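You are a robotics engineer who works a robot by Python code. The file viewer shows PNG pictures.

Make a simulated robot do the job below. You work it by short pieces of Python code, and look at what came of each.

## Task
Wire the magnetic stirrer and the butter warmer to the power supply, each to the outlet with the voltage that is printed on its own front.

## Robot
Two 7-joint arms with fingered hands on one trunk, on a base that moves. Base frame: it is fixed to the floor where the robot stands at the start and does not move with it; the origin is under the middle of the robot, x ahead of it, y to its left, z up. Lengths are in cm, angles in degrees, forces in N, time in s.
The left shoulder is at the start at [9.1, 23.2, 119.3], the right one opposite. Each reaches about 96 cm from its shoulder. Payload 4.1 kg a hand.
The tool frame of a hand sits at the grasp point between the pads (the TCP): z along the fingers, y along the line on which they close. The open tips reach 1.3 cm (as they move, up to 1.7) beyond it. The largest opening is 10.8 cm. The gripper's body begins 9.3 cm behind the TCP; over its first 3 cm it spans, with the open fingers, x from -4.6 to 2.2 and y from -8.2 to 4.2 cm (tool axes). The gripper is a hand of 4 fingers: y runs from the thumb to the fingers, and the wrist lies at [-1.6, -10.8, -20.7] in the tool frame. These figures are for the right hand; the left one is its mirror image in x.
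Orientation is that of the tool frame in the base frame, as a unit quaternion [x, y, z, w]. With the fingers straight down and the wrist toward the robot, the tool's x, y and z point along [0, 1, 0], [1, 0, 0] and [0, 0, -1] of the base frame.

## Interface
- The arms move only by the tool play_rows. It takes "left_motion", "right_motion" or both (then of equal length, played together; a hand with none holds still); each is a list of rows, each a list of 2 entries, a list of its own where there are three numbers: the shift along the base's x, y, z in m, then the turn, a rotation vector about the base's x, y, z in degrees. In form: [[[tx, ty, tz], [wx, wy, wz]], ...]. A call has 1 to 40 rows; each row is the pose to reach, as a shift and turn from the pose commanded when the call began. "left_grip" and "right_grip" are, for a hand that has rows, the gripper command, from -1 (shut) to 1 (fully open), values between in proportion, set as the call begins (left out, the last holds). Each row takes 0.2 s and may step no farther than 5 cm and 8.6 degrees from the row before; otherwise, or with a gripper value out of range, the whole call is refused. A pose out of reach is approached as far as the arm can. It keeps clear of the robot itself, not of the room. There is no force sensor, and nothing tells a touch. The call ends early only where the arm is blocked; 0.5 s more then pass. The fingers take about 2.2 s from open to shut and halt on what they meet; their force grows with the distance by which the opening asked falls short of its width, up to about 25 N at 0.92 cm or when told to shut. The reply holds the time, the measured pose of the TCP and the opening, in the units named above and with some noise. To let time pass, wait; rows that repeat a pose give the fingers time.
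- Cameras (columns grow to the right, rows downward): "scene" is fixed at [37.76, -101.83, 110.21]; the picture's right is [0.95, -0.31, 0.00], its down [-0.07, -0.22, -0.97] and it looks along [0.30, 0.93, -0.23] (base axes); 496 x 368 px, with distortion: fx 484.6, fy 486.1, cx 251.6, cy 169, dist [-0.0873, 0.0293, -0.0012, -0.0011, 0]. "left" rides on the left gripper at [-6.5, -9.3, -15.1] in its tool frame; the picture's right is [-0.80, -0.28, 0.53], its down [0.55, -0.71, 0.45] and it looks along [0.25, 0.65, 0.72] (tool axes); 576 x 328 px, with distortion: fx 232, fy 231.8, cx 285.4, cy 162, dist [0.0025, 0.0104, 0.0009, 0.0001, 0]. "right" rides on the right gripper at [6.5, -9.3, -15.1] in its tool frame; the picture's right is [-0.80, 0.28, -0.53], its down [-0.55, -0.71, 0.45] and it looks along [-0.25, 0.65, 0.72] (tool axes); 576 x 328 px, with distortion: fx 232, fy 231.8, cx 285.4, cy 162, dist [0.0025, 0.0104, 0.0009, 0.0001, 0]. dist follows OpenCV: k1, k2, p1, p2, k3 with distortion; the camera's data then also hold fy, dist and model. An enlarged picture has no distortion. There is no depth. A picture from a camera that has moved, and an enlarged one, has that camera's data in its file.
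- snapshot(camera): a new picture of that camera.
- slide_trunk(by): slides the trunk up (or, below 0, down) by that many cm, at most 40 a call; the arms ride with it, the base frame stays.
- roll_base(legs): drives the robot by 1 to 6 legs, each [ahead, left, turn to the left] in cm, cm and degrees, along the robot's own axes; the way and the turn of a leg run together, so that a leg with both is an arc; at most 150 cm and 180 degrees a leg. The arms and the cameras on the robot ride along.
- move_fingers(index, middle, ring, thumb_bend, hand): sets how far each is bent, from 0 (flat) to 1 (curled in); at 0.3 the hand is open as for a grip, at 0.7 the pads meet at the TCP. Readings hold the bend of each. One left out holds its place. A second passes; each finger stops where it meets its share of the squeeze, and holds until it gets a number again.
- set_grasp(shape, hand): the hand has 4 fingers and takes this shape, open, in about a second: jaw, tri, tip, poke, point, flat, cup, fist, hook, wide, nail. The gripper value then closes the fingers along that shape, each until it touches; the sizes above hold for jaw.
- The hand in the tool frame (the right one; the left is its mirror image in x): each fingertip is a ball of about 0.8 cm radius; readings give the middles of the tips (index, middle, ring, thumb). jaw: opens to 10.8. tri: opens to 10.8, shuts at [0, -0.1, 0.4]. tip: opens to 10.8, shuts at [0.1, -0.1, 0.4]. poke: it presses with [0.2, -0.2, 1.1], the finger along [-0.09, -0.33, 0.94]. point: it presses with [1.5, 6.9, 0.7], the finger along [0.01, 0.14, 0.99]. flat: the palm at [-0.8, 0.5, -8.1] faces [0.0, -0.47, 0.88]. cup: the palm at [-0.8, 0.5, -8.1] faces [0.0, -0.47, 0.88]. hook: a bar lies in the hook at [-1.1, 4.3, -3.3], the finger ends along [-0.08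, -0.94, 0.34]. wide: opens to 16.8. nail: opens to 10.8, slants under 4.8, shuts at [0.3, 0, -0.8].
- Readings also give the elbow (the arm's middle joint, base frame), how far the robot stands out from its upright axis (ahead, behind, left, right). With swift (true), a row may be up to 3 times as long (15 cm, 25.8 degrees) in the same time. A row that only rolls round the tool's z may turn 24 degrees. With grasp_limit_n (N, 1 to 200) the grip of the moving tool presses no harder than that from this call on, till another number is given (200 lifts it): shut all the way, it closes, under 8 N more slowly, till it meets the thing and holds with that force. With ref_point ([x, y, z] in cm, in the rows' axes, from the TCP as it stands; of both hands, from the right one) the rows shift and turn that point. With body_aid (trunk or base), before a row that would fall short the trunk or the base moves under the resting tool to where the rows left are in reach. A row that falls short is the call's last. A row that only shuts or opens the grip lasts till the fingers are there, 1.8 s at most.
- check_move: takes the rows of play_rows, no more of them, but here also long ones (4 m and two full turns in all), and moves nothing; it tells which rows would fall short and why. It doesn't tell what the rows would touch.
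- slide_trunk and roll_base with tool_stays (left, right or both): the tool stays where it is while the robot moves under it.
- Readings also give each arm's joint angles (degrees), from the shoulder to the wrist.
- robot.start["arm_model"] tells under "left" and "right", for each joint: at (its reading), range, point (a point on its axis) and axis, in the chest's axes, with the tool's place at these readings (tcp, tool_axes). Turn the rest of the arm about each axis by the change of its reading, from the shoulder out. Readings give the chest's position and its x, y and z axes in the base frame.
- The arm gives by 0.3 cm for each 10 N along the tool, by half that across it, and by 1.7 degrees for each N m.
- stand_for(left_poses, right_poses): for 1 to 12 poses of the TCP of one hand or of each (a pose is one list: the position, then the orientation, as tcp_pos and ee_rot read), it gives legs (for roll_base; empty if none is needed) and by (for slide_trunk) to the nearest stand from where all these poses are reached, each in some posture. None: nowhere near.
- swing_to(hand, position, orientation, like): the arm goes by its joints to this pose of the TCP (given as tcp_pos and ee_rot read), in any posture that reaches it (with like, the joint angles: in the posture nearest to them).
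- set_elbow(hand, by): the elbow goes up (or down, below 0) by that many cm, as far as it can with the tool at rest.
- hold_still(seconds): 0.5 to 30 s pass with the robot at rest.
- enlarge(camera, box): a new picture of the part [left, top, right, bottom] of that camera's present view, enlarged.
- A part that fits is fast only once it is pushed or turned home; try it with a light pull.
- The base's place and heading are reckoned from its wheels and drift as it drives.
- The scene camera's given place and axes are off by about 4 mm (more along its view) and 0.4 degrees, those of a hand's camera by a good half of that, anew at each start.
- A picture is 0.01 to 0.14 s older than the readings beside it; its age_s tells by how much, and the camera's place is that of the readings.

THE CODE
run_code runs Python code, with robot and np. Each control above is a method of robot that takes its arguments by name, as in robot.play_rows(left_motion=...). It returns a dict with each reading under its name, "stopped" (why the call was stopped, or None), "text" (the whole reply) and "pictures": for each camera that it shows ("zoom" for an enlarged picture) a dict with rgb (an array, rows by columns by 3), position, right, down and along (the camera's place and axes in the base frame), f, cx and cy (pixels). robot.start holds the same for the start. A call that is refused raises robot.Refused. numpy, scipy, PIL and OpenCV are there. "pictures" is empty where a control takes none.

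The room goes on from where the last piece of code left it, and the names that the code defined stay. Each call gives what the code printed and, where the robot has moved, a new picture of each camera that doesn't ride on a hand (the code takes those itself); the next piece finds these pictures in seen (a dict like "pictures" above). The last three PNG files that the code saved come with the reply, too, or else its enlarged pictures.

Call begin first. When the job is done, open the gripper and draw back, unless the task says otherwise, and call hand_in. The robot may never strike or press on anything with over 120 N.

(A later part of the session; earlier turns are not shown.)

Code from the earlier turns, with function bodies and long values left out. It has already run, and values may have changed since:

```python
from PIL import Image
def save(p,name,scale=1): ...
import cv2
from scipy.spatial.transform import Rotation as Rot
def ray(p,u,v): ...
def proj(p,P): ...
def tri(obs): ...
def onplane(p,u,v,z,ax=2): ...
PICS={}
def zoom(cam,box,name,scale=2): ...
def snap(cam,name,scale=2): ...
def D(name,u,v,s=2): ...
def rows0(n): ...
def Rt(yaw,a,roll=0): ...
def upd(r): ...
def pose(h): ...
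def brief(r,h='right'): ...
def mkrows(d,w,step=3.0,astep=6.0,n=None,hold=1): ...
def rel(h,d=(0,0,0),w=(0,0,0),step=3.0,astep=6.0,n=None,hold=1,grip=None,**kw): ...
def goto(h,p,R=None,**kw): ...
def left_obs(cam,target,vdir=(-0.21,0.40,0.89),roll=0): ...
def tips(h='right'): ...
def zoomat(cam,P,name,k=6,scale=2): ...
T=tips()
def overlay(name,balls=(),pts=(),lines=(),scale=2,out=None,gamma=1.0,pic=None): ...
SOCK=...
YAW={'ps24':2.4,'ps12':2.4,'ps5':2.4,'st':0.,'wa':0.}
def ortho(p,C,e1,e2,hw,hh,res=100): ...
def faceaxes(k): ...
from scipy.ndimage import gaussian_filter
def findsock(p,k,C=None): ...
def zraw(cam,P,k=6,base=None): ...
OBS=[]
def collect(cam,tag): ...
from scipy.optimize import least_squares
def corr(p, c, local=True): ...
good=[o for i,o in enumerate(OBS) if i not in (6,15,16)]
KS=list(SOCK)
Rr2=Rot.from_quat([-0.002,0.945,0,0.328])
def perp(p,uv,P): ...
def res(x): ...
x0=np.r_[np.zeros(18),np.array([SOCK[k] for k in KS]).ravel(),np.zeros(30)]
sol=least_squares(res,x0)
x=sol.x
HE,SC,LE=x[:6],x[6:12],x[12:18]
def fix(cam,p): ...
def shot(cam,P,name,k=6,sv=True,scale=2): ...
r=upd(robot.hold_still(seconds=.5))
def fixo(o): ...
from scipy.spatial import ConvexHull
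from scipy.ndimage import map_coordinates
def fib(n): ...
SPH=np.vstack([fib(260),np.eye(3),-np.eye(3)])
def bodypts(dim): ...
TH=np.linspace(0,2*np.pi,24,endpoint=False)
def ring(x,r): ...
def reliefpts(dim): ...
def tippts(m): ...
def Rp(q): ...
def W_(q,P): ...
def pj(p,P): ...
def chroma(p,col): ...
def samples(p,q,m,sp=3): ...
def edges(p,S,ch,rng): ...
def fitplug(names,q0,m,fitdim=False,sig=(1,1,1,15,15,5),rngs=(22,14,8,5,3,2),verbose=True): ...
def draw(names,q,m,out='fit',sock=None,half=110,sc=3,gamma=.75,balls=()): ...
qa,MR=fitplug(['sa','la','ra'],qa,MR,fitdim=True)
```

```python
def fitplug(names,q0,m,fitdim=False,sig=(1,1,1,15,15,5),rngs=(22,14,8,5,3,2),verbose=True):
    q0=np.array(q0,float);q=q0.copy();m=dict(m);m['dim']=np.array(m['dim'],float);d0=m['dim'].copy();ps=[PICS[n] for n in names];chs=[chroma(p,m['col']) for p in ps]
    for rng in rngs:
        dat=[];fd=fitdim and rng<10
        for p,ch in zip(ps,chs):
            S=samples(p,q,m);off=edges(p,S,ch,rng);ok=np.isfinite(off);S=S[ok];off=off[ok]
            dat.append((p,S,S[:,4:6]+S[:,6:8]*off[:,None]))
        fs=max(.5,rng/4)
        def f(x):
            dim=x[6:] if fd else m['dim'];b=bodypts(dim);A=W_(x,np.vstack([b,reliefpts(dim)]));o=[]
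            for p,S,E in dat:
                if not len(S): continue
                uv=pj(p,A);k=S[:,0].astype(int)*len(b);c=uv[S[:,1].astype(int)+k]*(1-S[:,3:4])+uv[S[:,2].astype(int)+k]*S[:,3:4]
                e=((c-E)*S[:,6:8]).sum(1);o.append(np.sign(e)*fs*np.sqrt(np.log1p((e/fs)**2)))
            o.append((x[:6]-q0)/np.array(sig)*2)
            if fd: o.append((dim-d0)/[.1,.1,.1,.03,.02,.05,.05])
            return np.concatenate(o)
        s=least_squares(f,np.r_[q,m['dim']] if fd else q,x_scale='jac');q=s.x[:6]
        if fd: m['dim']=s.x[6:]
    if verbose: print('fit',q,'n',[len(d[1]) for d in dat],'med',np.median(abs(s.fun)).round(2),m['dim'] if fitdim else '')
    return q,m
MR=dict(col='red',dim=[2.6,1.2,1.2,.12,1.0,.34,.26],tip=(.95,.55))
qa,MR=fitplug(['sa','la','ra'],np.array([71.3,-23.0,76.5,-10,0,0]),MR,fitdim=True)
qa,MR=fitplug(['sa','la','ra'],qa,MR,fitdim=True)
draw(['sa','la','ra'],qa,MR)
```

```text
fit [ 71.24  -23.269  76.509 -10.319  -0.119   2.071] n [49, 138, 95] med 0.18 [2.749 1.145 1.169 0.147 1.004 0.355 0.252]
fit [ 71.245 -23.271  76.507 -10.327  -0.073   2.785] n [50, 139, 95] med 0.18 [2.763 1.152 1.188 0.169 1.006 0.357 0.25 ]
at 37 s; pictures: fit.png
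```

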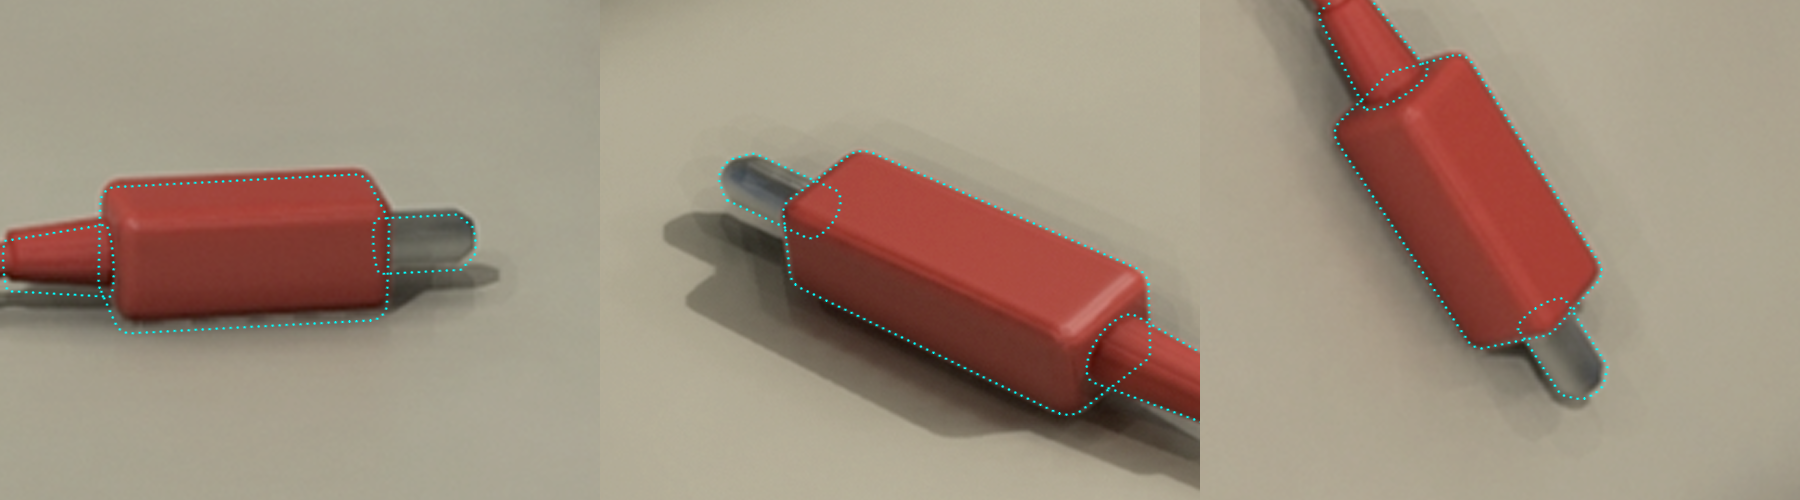

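```python
def shiftpic(n,du,dv):
    p=dict(PICS[n]);p['cx']+=du;p['cy']+=dv;PICS[n]=p
def fitfree(names,q,m):
    # per-view shift, then dims
    q,_=fitplug(names,q,m,verbose=False,sig=(1,1,1,15,.5,.5))
    for it in range(2):
        for n in names:
            q1,_=fitplug([n],q,m,sig=(1,1,1,.01,.01,.01),rngs=(6,4,2),verbose=False)
            d=pj(PICS[n],q1[None,:3])[0]-pj(PICS[n],q[None,:3])[0];shiftpic(n,*d)
            if it==0: print(n,d)
        q,m=fitplug(names,q,m,fitdim=True,rngs=(4,3,2),sig=(.01,.01,.01,15,.5,.2),verbose=it==1)
    return q,m
qa[4:]=0
qa,MR=fitfree(['sa','la','ra'],qa,MR)
Q={'r1':qa}
def three(P,tag,cams=('scene','left','right'),k=(6,6,6)):
    ns=[]
    for c,kk in zip(cams,k):
        z=zraw(c,P,kk)
        if z is None: continue
        PICS[c[0]+tag]=fix(c,z);ns.append(c[0]+tag)
    return ns
MA=dict(col='green',dim=[2.6,1.8,1.0,.15,1.0,.34,.25],tip=(.9,1.2,.45))
MC=dict(col='green',dim=[2.6,1.3,.9,.15,1.0,.34,.25],tip=(.65,.83,.25))
ns=three([68.5,-32.8,76.5],'b');Q['r2'],_=fitplug(ns,[69.5,-33.1,76.5,-10,0,0],MR,sig=(1,1,1,15,.5,.5));draw(ns,Q['r2'],MR,'f1')
ns=three([70.5,-37.8,76.5],'c');Q['gA'],MA=fitfree(ns,[71.7,-37.4,76.45,14,0,0],MA);draw(ns,Q['gA'],MA,'f2')
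ns=three([73,-47.5,76.5],'d');Q['gC'],MC=fitfree(ns,[74.1,-47.2,76.4,14,0,0],MC);draw(ns,Q['gC'],MC,'f3')
```

```text
sa [ 0.538 -3.137]
la [-0.212 -0.038]
ra [-0.441 -0.487]
fit [ 71.243 -23.278  76.512 -10.434  -0.118   0.07 ] n [95, 136, 97] med 0.13 [2.761 1.185 1.146 0.174 1.005 0.351 0.251]
fit [ 69.45  -33.162  76.478 -10.427  -0.126  -0.003] n [13, 128, 116] med 0.11 
sc [ 0.294 -4.225]
lc [0.02  0.112]
rc [ 1.169 -4.027]
fit [ 71.543 -37.507  76.37   14.706   0.382   0.227] n [65, 103, 49] med 0.22 [2.587 1.796 0.922 0.132 1.005 0.372 0.258]
sd [-0.301 -3.407]
ld [-0.131  0.072]
rd [-0.137  2.408]
fit [ 73.908 -47.356  76.308  13.574   0.37    0.173] n [96, 99, 144] med 0.2 [2.759 1.226 0.878 0.17  0.999 0.338 0.237]
at 37 s; pictures: f1.png, f2.png, f3.png
```

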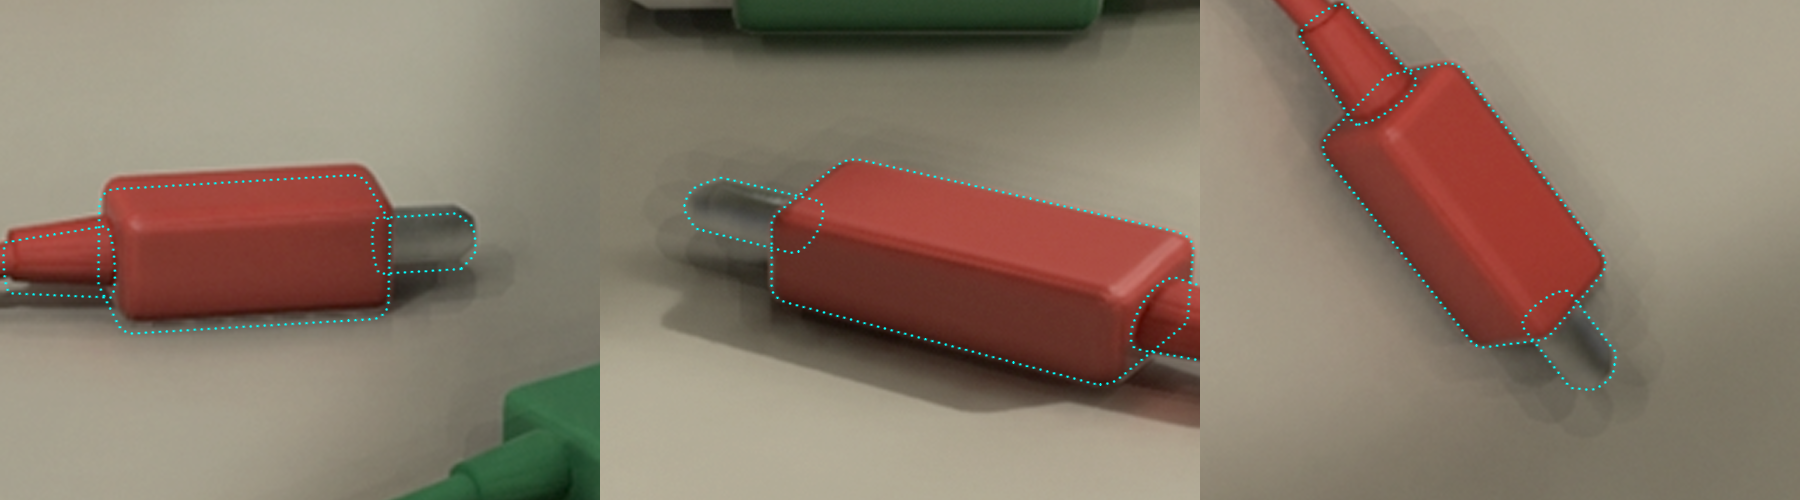

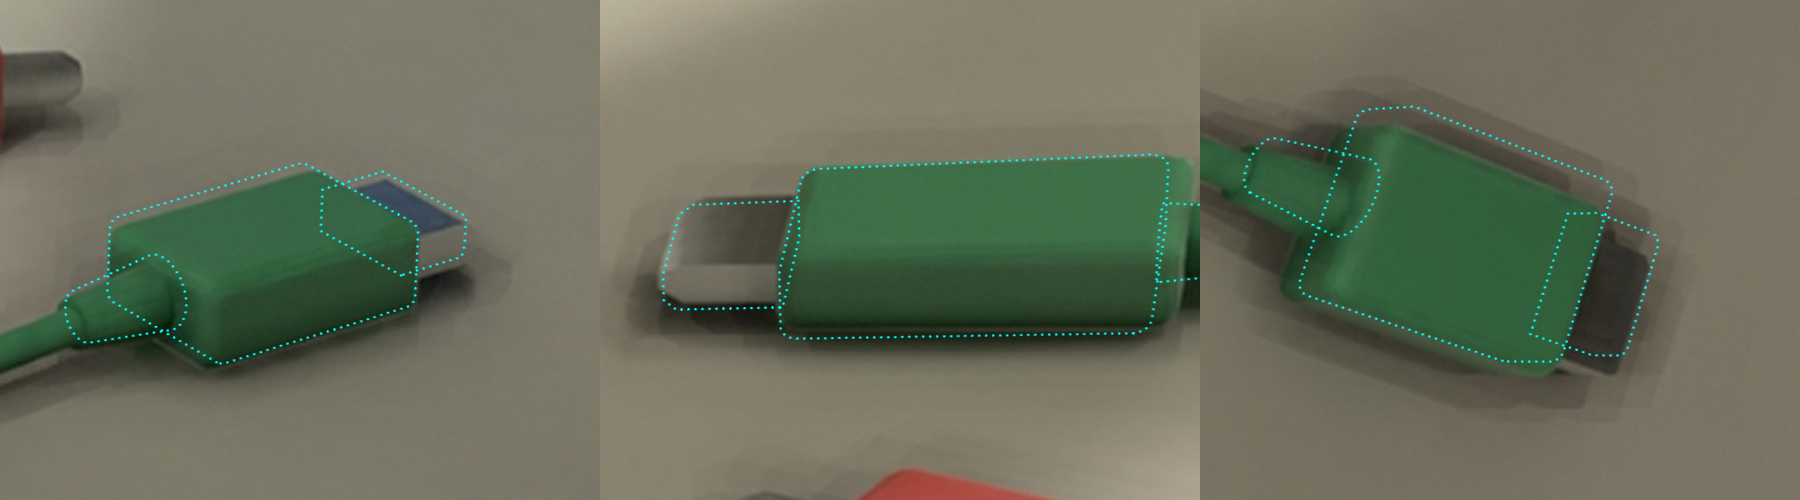

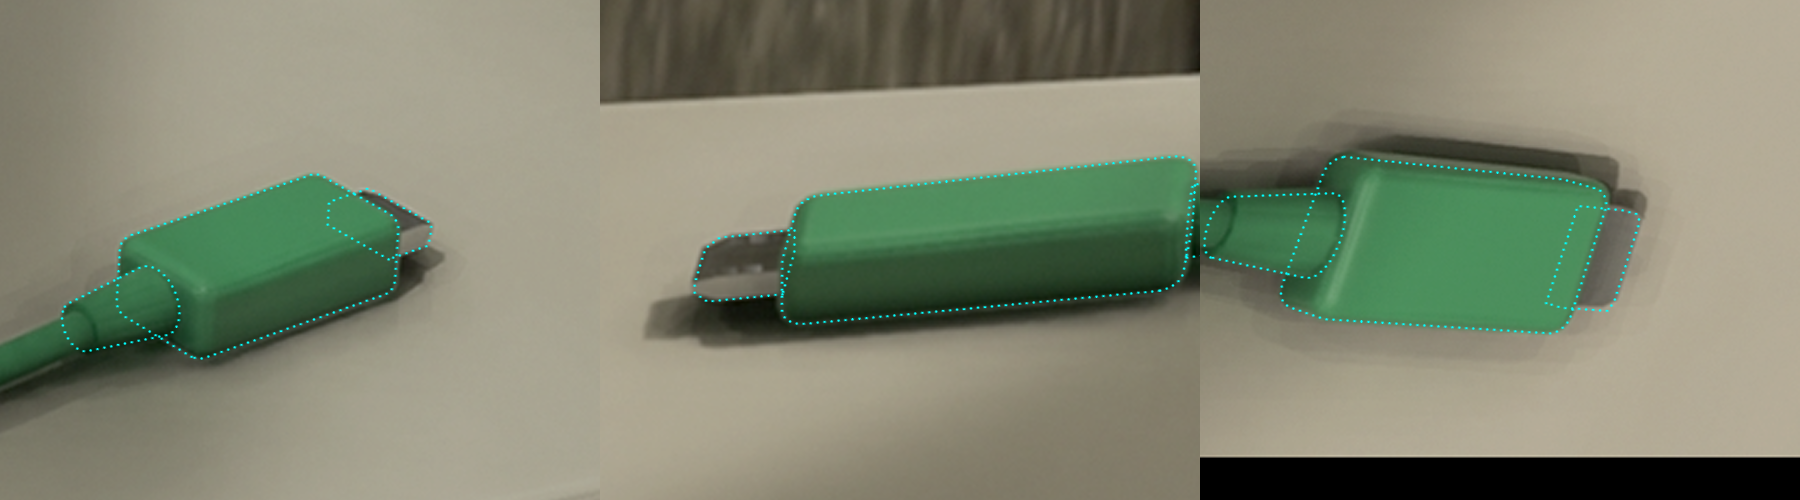

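```python
MA['dim']=np.array([2.76,1.65,.88,.17,1.0,.34,.24])
ns=three([70.5,-37.8,76.5],'c');Q['gA'],MA=fitfree(ns,[71.55,-37.5,76.37,14,0,0],MA);draw(ns,Q['gA'],MA,'f2')
MOD={'r1':MR,'r2':MR,'gA':MA,'gC':MC}
PO=[]
for k in Q:
    for c in ['scene','left','right']:
        z=zraw(c,W_(Q[k],np.array([-1.,0,0])),6);PICS['t']=fix(c,z)
        q1,_=fitplug(['t'],Q[k],MOD[k],sig=(1,1,1,.01,.01,.01),rngs=(8,5,3,2),verbose=False)
        PO.append(dict(cam=c,tag=5,k=k,p=z,uv=pj(PICS['t'],q1[None,:3])[0],pose=pose(c) if c!='scene' else None))
KS=list(SOCK)+list(Q)
def res(x):
    he,sc,le=x[:6],x[6:12],x[12:18];L=x[18:45].reshape(9,3);pn=x[45:].reshape(6,6)
    out=[]
    for o in good+PO:
        if o['cam']=='right': p=corr(corr(o['p'],(he,o['pose'][1])),(pn[o['tag']],None))
        else: p=corr(o['p'],(sc if o['cam']=='scene' else le,None))
        out+=list(perp(p,o['uv'],L[KS.index(o['k'])])/.015)
    for nm,uv,i,c in [('r2z',(612,247),0,(he,Rr2)),('r2z',(553,415),3,(he,Rr2)),('s2',(513,207),3,(sc,None)),('l2z',(597,203),0,(le,None))]:
        _,u,v=D(nm,*uv); out+=list(perp(corr(PICS[nm],c),(u,v),T[i])/.08)
    out+=list(he/[.2,.2,.2,.25,.25,.25])+list(sc/.5)+list(le/.3)+list((pn/[.04,.04,.04,.08,.08,.08]).ravel())
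    return np.array(out)
x0=np.r_[HE,SC,LE,np.array([SOCK[k] for k in SOCK]+[Q[k][:3] for k in Q]).ravel(),np.zeros(36)]
sol=least_squares(res,x0);x=sol.x;n=3*len(good+PO)
HE,SC,LE=x[:6],x[6:12],x[12:18]
print(HE,SC,LE,sep='\n');print(x[18:45].reshape(9,3));print(np.sqrt((sol.fun[:n]**2).mean())*.015,abs(sol.fun[:n]).max()*.015, sol.fun[n:n+12]*.08)
for i,k in enumerate(KS):
    if k in SOCK: SOCK[k]=x[18+3*i:21+3*i].copy()
    else: Q[k][:3]=x[18+3*i:21+3*i]
print({k:round(Q[k][2]-MOD[k]['dim'][2]/2,3) for k in Q})
MID=np.array([.08,-.1,.44])
def pickpose(q,back,zc,a=38):
    R=Rt(q[3],a); c=W_(np.r_[q[:4],0,0],np.array([-back,0,0.]));c[2]=zc
    return c-R.apply(MID),R
pp,RR=pickpose(Q['r1'],1.5,76.75)
r=goto('right',pp+[0,0,5],RR,grip=-0.58);r=upd(robot.hold_still(seconds=.5));brief(r);print(r['right_fingertips'])
```

```text
sc [ 0.873 -3.723]
lc [-0.138  0.256]
rc [-0.302  0.439]
fit [ 71.569 -37.602  76.411  13.49   -0.465  -0.194] n [102, 127, 105] med 0.16 [2.763 1.664 0.938 0.18  1.005 0.347 0.245]
[ 0.111 -0.046  0.098 -0.119 -0.009  0.17 ]
[-0.378 -0.633 -0.193  0.241 -0.083  0.123]
[ 0.124  0.134  0.017  0.056  0.141 -0.006]
[[ 81.158 -27.463  78.749]
 [ 81.361 -31.766  78.737]
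 [ 81.555 -36.073  78.729]
 [ 79.118 -17.848  78.773]
 [ 81.967 -44.801  78.712]
 [ 71.244 -23.255  76.572]
 [ 69.459 -33.127  76.545]
 [ 71.594 -37.576  76.451]
 [ 73.958 -47.337  76.351]]
0.002978084076279624 0.010392416298929064 [-0.026  0.022 -0.017  0.028 -0.028  0.023  0.084 -0.033  0.011 -0.022  0.009 -0.023]
{'r1': np.float64(75.998), 'r2': np.float64(75.971), 'gA': np.float64(75.982), 'gC': np.float64(75.912)}
t 40.1 stopped None right [69.43, -22.87, 82.33] [0.083, 0.942, -0.028, 0.323] w 1.71 j [29.1, 49.9, -53.4, 129.5, 22.9, -54.5, -13.1] elb [38.36, -59.81, 94.26]
[[-0.01, 1.73, 0.53], [-0.9, -0.36, -5.16], [-2.67, -0.75, -6.0], [-0.06, -2.01, 0.42]]
at 40 s; pictures: scene, f2.png
```

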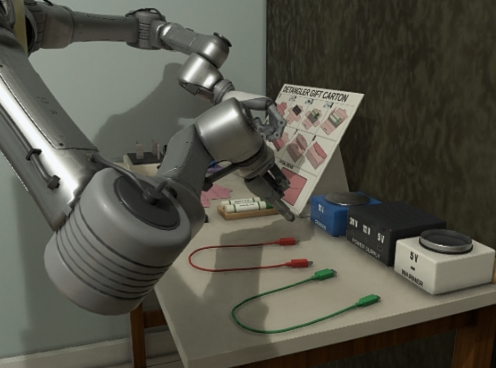

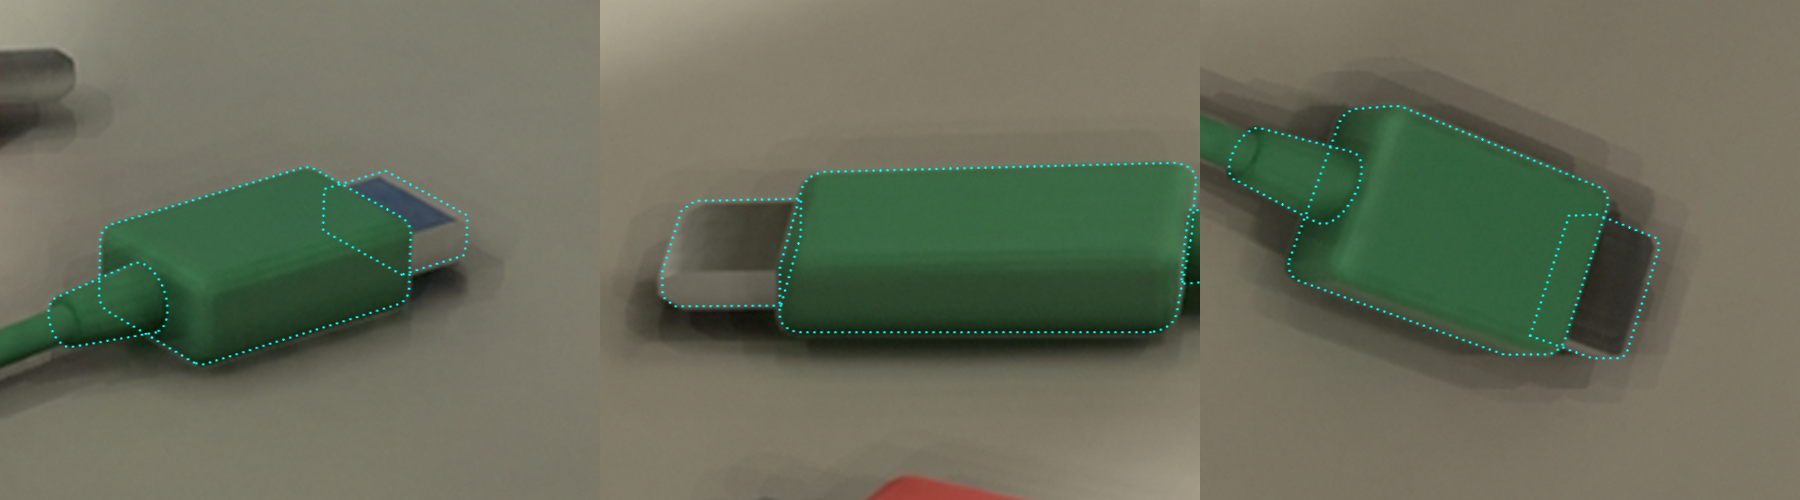

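```python
r=upd(robot.set_elbow(hand='right',by=12));brief(r)
pp,RR=pickpose(Q['r1'],1.5,76.82)
r=goto('right',pp+[0,0,1.5],RR,step=1.5,hold=2);brief(r)
r=goto('right',pp+[0,0,1.5],RR,hold=2);brief(r);print(pp,tips()[[0,3]])
ns=three(W_(Q['r1'],np.array([-1.,0,0])),'e',k=(6,6,4));draw(ns,Q['r1'],MR,'f1',balls=tips()[[0,3]])
```

```text
t 41.4 stopped None right [69.43, -22.91, 82.32] [0.082, 0.942, -0.029, 0.324] w 1.71 j [50.1, 61.4, -81.8, 127.8, 9.3, -41.9, 15.7] elb [43.84, -62.51, 105.99]
t 42.9 stopped None right [69.68, -22.73, 78.83] [0.087, 0.941, -0.029, 0.324] w 1.71 j [45.8, 58.7, -81.2, 123.6, 5.3, -40.3, 15.6] elb [43.37, -61.87, 102.67]
t 43.5 stopped None right [69.62, -22.86, 78.64] [0.087, 0.941, -0.029, 0.324] w 1.71 j [45.6, 58.7, -81.2, 123.5, 5.2, -40.1, 15.6] elb [42.92, -62.11, 102.83]
[ 69.582 -22.848  77.216] [[ 70.265 -21.219  78.232]
 [ 69.553 -24.892  78.342]]
at 44 s; pictures: scene, f1.png
```

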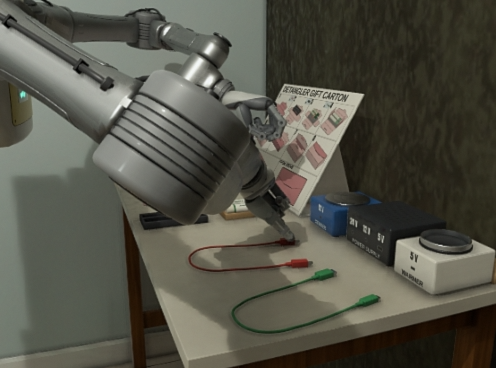

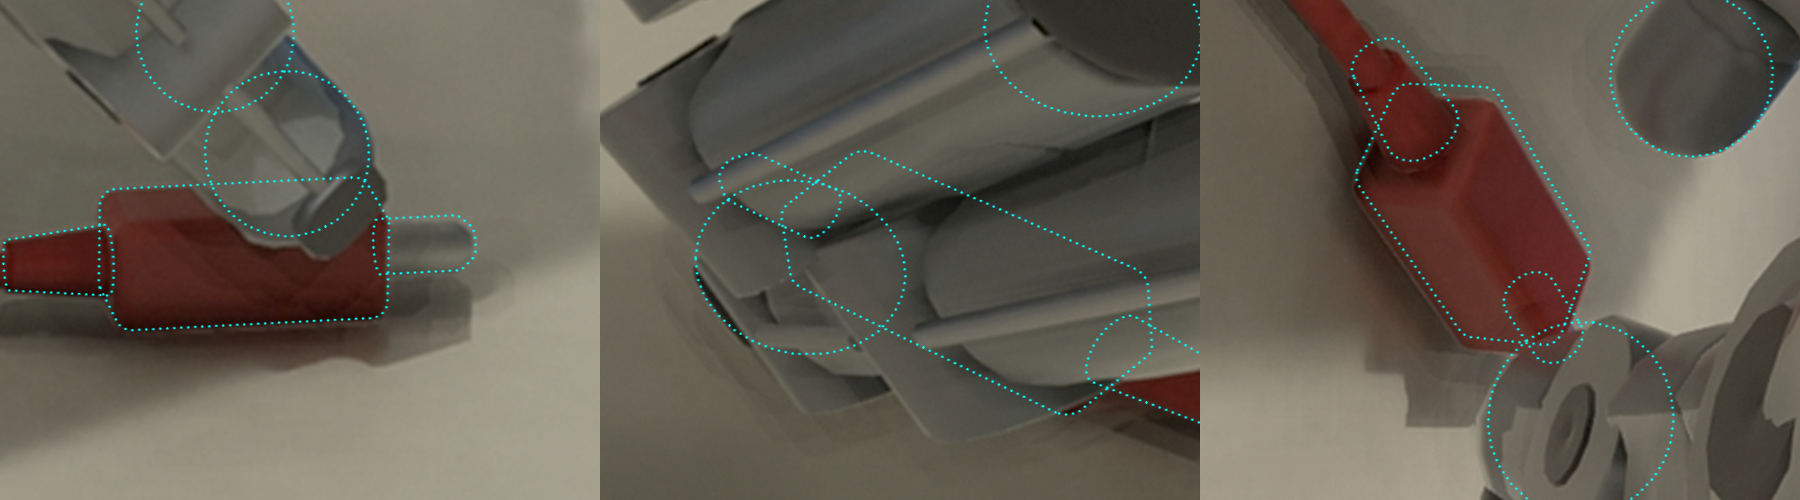

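```python
r=goto('right',pp,RR,step=.5,hold=2);brief(r);print(tips()[[0,3]])
r=rel('right',n=1,hold=6,grip=-1,grasp_limit_n=8);brief(r);print(r['right_fingertips'],r['right_bend']);print(tips()[[0,3]])
ns=three(W_(Q['r1'],np.array([-1.,0,0])),'e',cams=('scene','right'),k=(6,4))
q,_=fitplug(ns,Q['r1'],MR);draw(ns,q,MR,'f1',balls=tips()[[0,3]])
```

```text
t 45.0 stopped None right [69.61, -23.0, 77.19] [0.087, 0.942, -0.03, 0.324] w 2.59 j [44.0, 57.7, -81.0, 121.7, 3.7, -39.2, 15.5] elb [42.67, -61.87, 101.27]
[[ 70.171 -21.202  76.856]
 [ 69.511 -25.077  77.006]]
t 46.7 stopped None right [69.64, -22.98, 77.22] [0.087, 0.941, -0.03, 0.325] w 1.6 j [44.0, 57.6, -81.0, 121.7, 3.7, -39.3, 15.4] elb [42.74, -61.52, 101.71]
[[0.11, 1.34, 0.35], [-0.96, -0.15, -6.29], [-2.66, -0.52, -7.14], [0.18, -1.07, 0.2]] [0.67, 1.0, 1.0, 0.66]
[[ 70.013 -21.686  76.877]
 [ 69.426 -24.029  76.951]]
fit [ 71.106 -23.516  76.753 -16.819  -6.075  -0.108] n [25, 45] med 0.23
at 47 s; pictures: scene, f1.png
```

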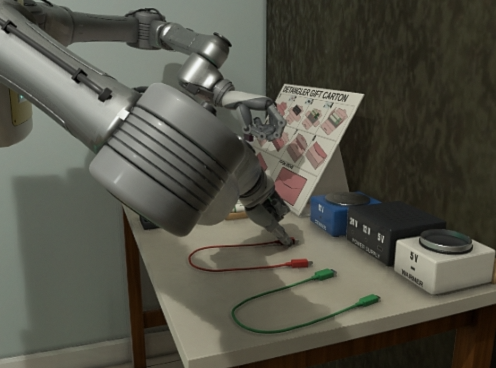

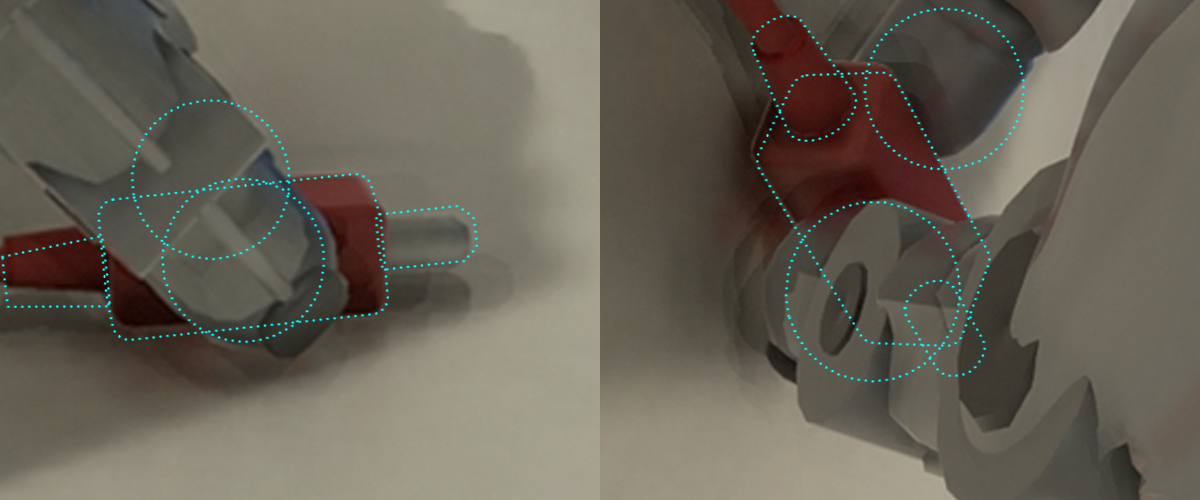

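```python
r=rel('right',(0,0,2.2),step=.6,hold=2);brief(r);print(r['right_fingertips'],r['right_bend']);print(tips()[[0,3]])
pL,RL=left_obs([68,2,104],[76,-20,78.5],vdir=(-0.35,0.30,0.89),roll=0); print(pL,RL.as_quat(),'wrist',pL+RL.apply([1.6,-10.8,-20.7]))
p0,R0=pose('left')
print(robot.check_move(left_motion=mkrows(pL-p0,(RL*R0.inv()).as_rotvec(degrees=True)))['text'])
box=np.array([[x,y,z] for x in(-2.6,5.1) for y in (-5.6,4.4) for z in (-14,-1.2)]);print(pL+RL.apply(box))
q0=q+[0,0,2.2,0,0,0]
ns=three(W_(q0,np.array([-1.,0,0])),'e',cams=('scene','right'),k=(6,4))
q,_=fitplug(ns,q0,MR);draw(ns,q,MR,'f1',balls=tips()[[0,3]])
```

```text
t 48.0 stopped None right [69.58, -22.87, 79.27] [0.087, 0.942, -0.028, 0.323] w 1.58 j [46.6, 59.2, -81.8, 124.1, 5.4, -40.4, 16.3] elb [43.11, -62.11, 103.63]
[[0.18, 1.43, 0.18], [-0.88, -0.35, -5.88], [-2.73, -0.7, -6.66], [0.18, -1.07, 0.2]] [0.66, 0.98, 1.0, 0.66]
[[ 69.809 -21.457  79.022]
 [ 69.366 -23.918  78.998]]
[80.33   1.132 89.719] [ 0.815  0.564 -0.034  0.128] wrist [ 69.032  11.253 107.54 ]
every row is in reach
left fingertips at the last pose, as now bent (base frame): [[80.8, 0.3, 91.6], [79.4, 3.7, 95.3], [79.7, 5.4, 95.5], [81.5, 0.2, 93.2]]
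[[ 72.941   4.059 102.794]
 [ 74.086   0.911  90.44 ]
 [ 82.223   0.75  104.497]
 [ 83.368  -2.398  92.143]
 [ 75.722  11.074 101.264]
 [ 76.867   7.926  88.91 ]
 [ 85.004   7.766 102.967]
 [ 86.149   4.618  90.613]]
fit [ 71.281 -23.03   78.664 -10.822  -1.248   1.357] n [53, 70] med 0.29
at 48 s; pictures: scene, f1.png
```

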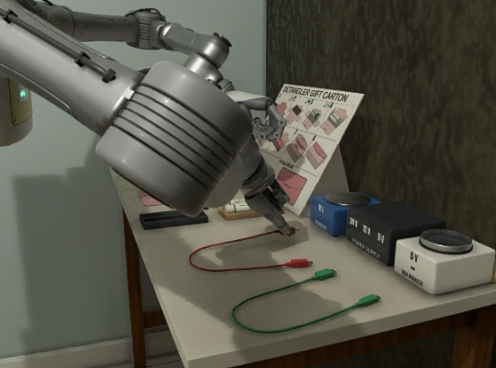

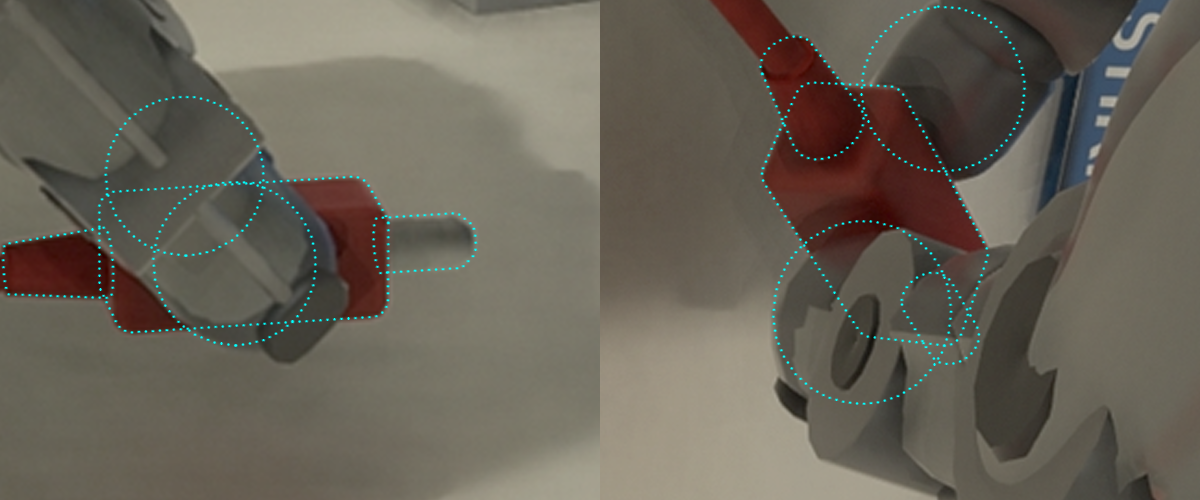

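```python
r=rel('right',n=1,hold=5,grip=-1,grasp_limit_n=25);brief(r);print(r['right_fingertips'],r['right_bend'])
nb=np.array([-26.7,0,14.4]);nb/=np.linalg.norm(nb)
def lclear(p,R):
    B=p+R.apply(box); return round(float(((B-[77.8,0,76])@nb).min()),1),B.min(0).round(1),B.max(0).round(1)
for cam in [[72,0,112],[70,0,108]]:
  for roll in [-60,-30,0,30,60]:
    pL,RL=left_obs(cam,[78,-18,78.5],vdir=(-0.15,0.42,0.89),roll=roll)
    p0,R0=pose('left')
    print(cam,roll,lclear(pL,RL),robot.check_move(left_motion=mkrows(pL-p0,(RL*R0.inv()).as_rotvec(degrees=True)))['text'][:60].split('\n')[0])
ns=three(W_(q,np.array([-1.,0,0])),'e',cams=('scene','right'),k=(6,4))
q,_=fitplug(ns,q,MR);draw(ns,q,MR,'f1',balls=tips()[[0,3]])
```

```text
t 49.7 stopped None right [69.58, -22.86, 79.26] [0.087, 0.942, -0.028, 0.323] w 1.33 j [46.6, 59.2, -81.8, 124.1, 5.4, -40.4, 16.3] elb [43.09, -61.95, 103.62]
[[0.07, 1.34, 0.37], [-0.81, -0.28, -6.32], [-2.71, -0.44, -7.14], [0.18, -1.07, 0.2]] [0.67, 1.0, 1.0, 0.66]
[72, 0, 112] -60 (5.4, array([70.4, -1.6, 91.5]), array([ 84.4,  10.4, 108.6])) every row is in reach
[72, 0, 112] -30 (1.2, array([74.4, -4.9, 94.6]), array([ 88.8,   8.5, 109.7])) every row is in reach
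[72, 0, 112] 0 (0.2, array([77.4, -9. , 98.1]), array([ 89.8,   4.2, 111.5])) every row is in reach
[72, 0, 112] 30 (2.6, array([ 76.7, -13. ,  99.7]), array([ 89. ,  -1.3, 114.7])) every row is in reach
[72, 0, 112] 60 (5.5, array([ 72.1, -17.6, 101.2]), array([ 87.1,  -4.6, 116.3])) every row is in reach
[70, 0, 108] -60 (5.2, array([68.4, -2.4, 87.3]), array([ 82.2,  10.6, 104.4])) every row is in reach
[70, 0, 108] -30 (0.9, array([72.9, -4.8, 90.9]), array([ 86.5,   8.9, 105.7])) every row is in reach
[70, 0, 108] 0 (-0.3, array([75.4, -8.7, 94.2]), array([ 88.5,   5.2, 108.3])) every row is in reach
[70, 0, 108] 30 (1.9, array([ 74.9, -12.7,  96.2]), array([ 88.3,  -0. , 111.8])) every row is in reach
[70, 0, 108] 60 (5.1, array([ 71.5, -16.8,  98. ]), array([ 86. ,  -4.3, 113.4])) every row is in reach
fit [ 71.22  -23.138  78.655 -12.813  -1.373   0.125] n [54, 69] med 0.2
at 50 s; pictures: scene, f1.png
```

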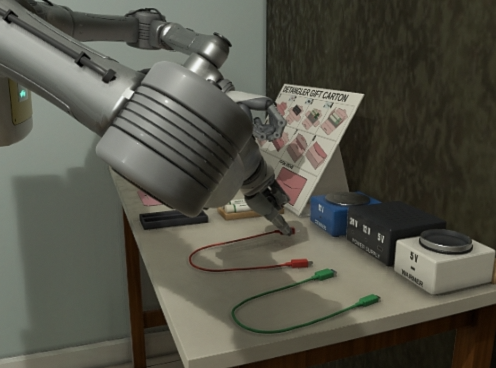

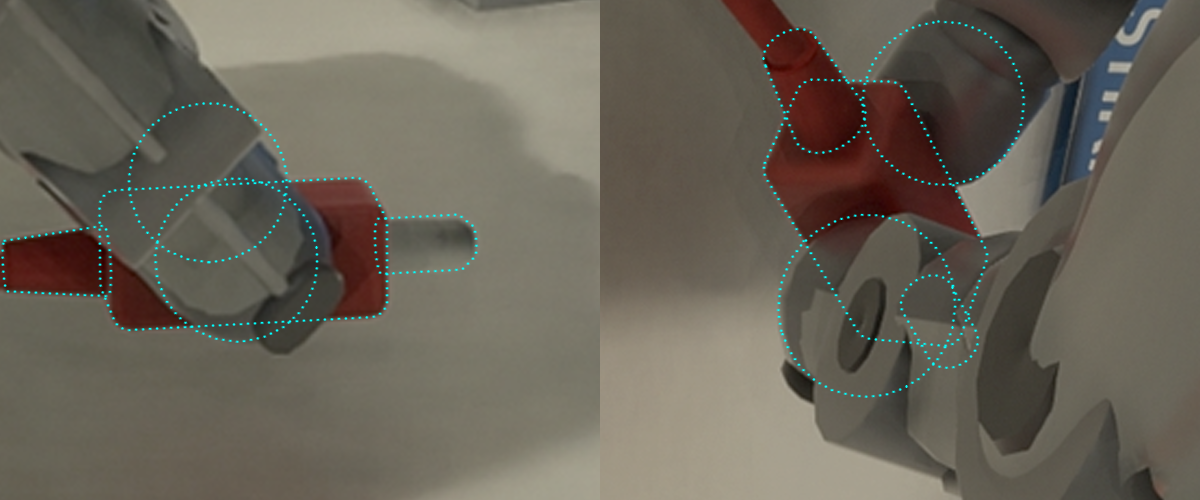

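```python
YAW.update(st=0.6,wa=2.5,ps12=2.6,ps5=2.6,ps24=2.6)
def axis(k): y=np.radians(YAW[k]);return np.array([np.cos(y),np.sin(y),0])
def inhand(q):
    p,R=pose('right');return R.inv().apply(q[:3]-p),R.inv()*Rp(q)
def predict(ih):
    p,R=pose('right');return np.r_[p+R.apply(ih[0]),(R*ih[1]).as_euler('ZYX',degrees=True)]
def tcp_for(ih,k,gap,m,keep_roll=False,off=(0,0,0)):
    Rg=Rot.from_euler('z',YAW[k],degrees=True);R=Rg*ih[1].inv()
    o=SOCK[k]-axis(k)*(gap+m['tip'][0])+np.array(off)
    return o-R.apply(ih[0]),R
def report(q,k,m):
    t=W_(q,np.array([m['tip'][0],0,0.]));e=Rot.from_euler('z',-YAW[k],degrees=True).apply(t-SOCK[k])
    print('tip rel socket (in,left,up)',e,'yaw,pitch,roll err',np.array([q[3]-YAW[k],q[4],q[5]]).round(2));return e
IH=inhand(q);print(IH[0],IH[1].as_euler('ZYX',degrees=True))
P,R=tcp_for(IH,'st',1.5,MR);print(P,R.as_quat())
r=goto('right',P,R,step=1,astep=3,hold=2);brief(r)
pL,RL=left_obs([70,0,108],[78,-18,78.5],vdir=(-0.15,0.42,0.89),roll=-60)
r=goto('left',pL,RL);brief(r,'left')
r=upd(robot.hold_still(seconds=.5));brief(r)
q0=predict(IH)
ns=three(W_(q0,np.array([.5,0,0])),'e',k=(6,6,4))
q,_=fitplug(['se','re'],q0,MR);report(q,'st',MR);draw(ns,q,MR,'f1',sock=SOCK['st'])
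snap('left','lf',1)
```

```text
[-0.943  0.024  1.498] [-177.114  -36.417  178.157]
[ 75.023 -17.983  79.418] [-0.024  0.95   0.009  0.313]
t 52.2 stopped None right [75.02, -17.93, 79.35] [-0.024, 0.949, 0.008, 0.315] w 1.27 j [60.4, 54.4, -90.1, 112.4, 21.0, -24.0, 4.6] elb [49.42, -57.94, 107.5]
t 55.5 stopped None left [74.31, -0.43, 89.48] [0.641, 0.723, -0.249, 0.065] w 0.0 j [80.0, 58.8, -84.9, 96.8, -98.0, 45.7, -106.2] elb [51.55, 37.13, 119.5]
t 56.0 stopped None right [75.02, -17.93, 79.35] [-0.024, 0.949, 0.008, 0.315] w 1.23 j [60.4, 54.4, -90.1, 112.5, 21.0, -24.0, 4.6] elb [49.42, -57.94, 107.5]
fit [ 76.605 -18.202  78.801  -0.681  -2.383  -3.651] n [46, 74] med 0.35 
tip rel socket (in,left,up) [-1.567 -0.349  0.068] yaw,pitch,roll err [-1.28 -2.38 -3.65]
at 56 s; pictures: scene, f1.png, lf.png
```

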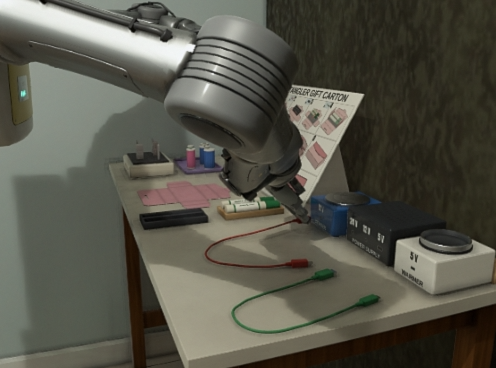

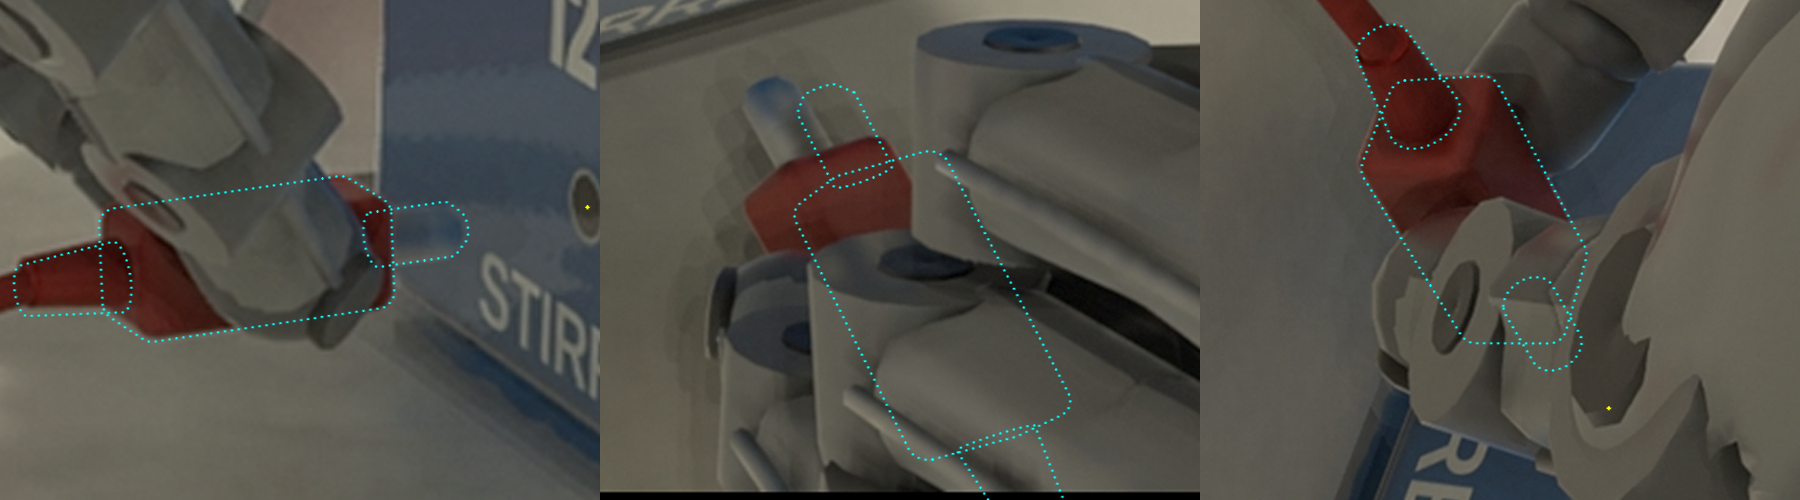

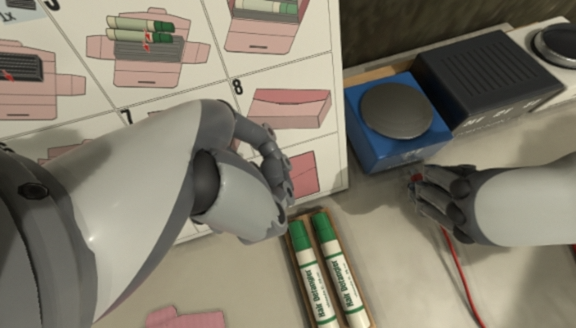

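```python
def fitplug(names,q0,m,sig=(1,1,1,15,15,5),rngs=(22,14,8,5,3,2),verbose=True,free=(),qs=None):
    q0=np.array(q0,float);q=q0.copy() if qs is None else np.array(qs,float);ps=[dict(PICS[n]) for n in names];chs=[chroma(p,m['col']) for p in ps]
    fi=[i for i,n in enumerate(names) if n in free];tot=np.zeros((len(fi),2))
    b=bodypts(m['dim']);MP=np.vstack([b,reliefpts(m['dim'])])
    for rng in rngs:
        dat=[]
        for p,ch in zip(ps,chs):
            S=samples(p,q,m);off=edges(p,S,ch,rng);ok=np.isfinite(off);S=S[ok];off=off[ok]
            dat.append((p,S,S[:,4:6]+S[:,6:8]*off[:,None]))
        fs=max(.5,rng/4)
        def f(x):
            A=W_(x,MP);o=[]
            for i,(p,S,E) in enumerate(dat):
                if not len(S): continue
                uv=pj(p,A);k=S[:,0].astype(int)*len(b);c=uv[S[:,1].astype(int)+k]*(1-S[:,3:4])+uv[S[:,2].astype(int)+k]*S[:,3:4]
                if i in fi: c=c+x[6+2*fi.index(i):8+2*fi.index(i)]
                e=((c-E)*S[:,6:8]).sum(1);o.append(np.sign(e)*fs*np.sqrt(np.log1p((e/fs)**2)))
            o.append((x[:6]-q0)/np.array(sig)*2);o.append((x[6:]+tot.ravel())/30)
            return np.concatenate(o)
        s=least_squares(f,np.r_[q,np.zeros(2*len(fi))],x_scale='jac');q=s.x[:6]
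        for j,i in enumerate(fi):
            d=s.x[6+2*j:8+2*j];tot[j]+=d;ps[i]['cx']+=d[0];ps[i]['cy']+=d[1]
    for i in fi: PICS[names[i]]=ps[i]
    if verbose: print('fit',q,'n',[len(d[1]) for d in dat],'med',np.median(abs(s.fun)).round(2),tot.ravel())
    return q,m
ANCH={}
def anchor(n,k,C=None):
    uv,qq,pa=findsock(PICS[n],k,C);d=uv-proj(PICS[n],SOCK[k])[0];shiftpic(n,*d);print('anchor',n,d,round(qq,2));ANCH[n[0]]=d/PICS[n]['f'];return pa
pa=[anchor('se','st'),anchor('le','st')]
Image.fromarray(np.hstack(pa)).resize((726,213)).save('pa.png')
overlay('le',pts=[SOCK['st']],gamma=.7)
```

```text
anchor se [-0.153 -0.488] 0.61
anchor le [-12.058  17.272] 0.68
at 56 s; pictures: pa.png, le_o.png
```

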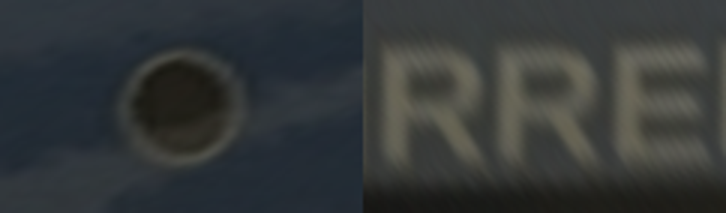

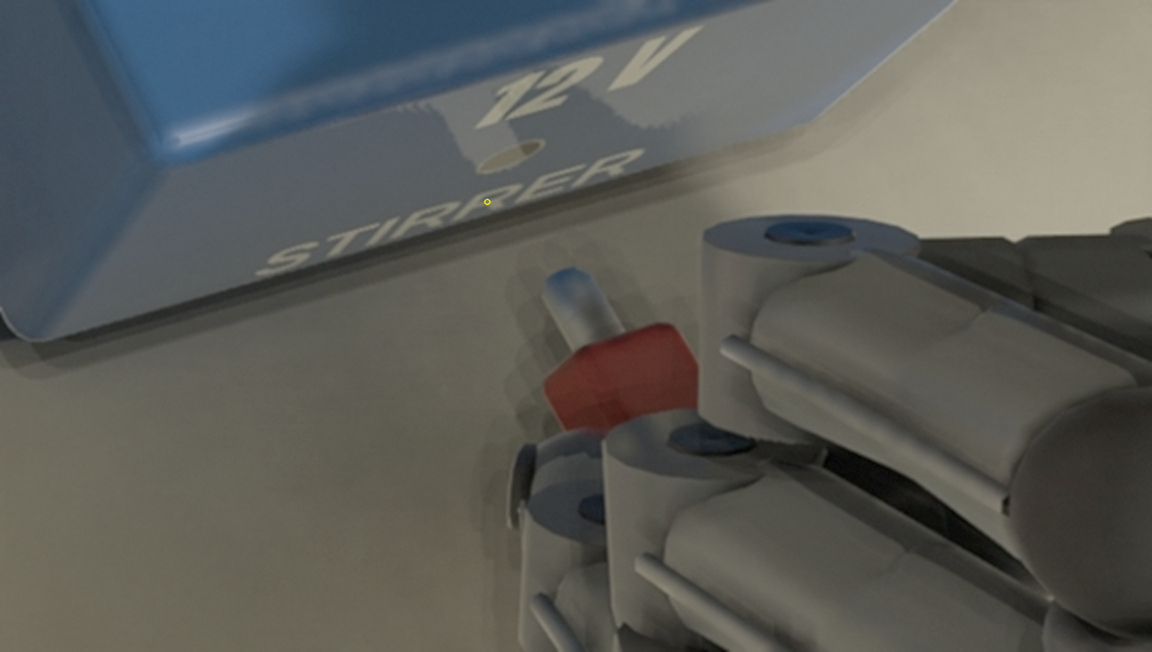

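```python
def manchor(n,k,u,v):
    _,uu,vv=D(n,u,v);d=np.array([uu,vv])-proj(PICS[n],SOCK[k])[0];shiftpic(n,*d);return d
d=manchor('le','st',511,156.5);ANCH['l']=(d+[-12.058,17.272])/PICS['le']['f'];print(ANCH)
q,_=fitplug(ns,q0,MR,free=['re'],sig=(1,1,1,5,5,3));report(q,'st',MR);draw(ns,q,MR,'f1',sock=SOCK['st'])
```

```text
{'s': array([-0., -0.]), 'l': array([ 0.   , -0.004])}
fit [ 76.789 -17.799  78.636   1.698  -0.341  -0.521] n [48, 42, 72] med 0.23 [-6.31   3.851]
tip rel socket (in,left,up) [-1.379  0.092 -0.132] yaw,pitch,roll err [ 1.1  -0.34 -0.52]
at 56 s; pictures: f1.png
```

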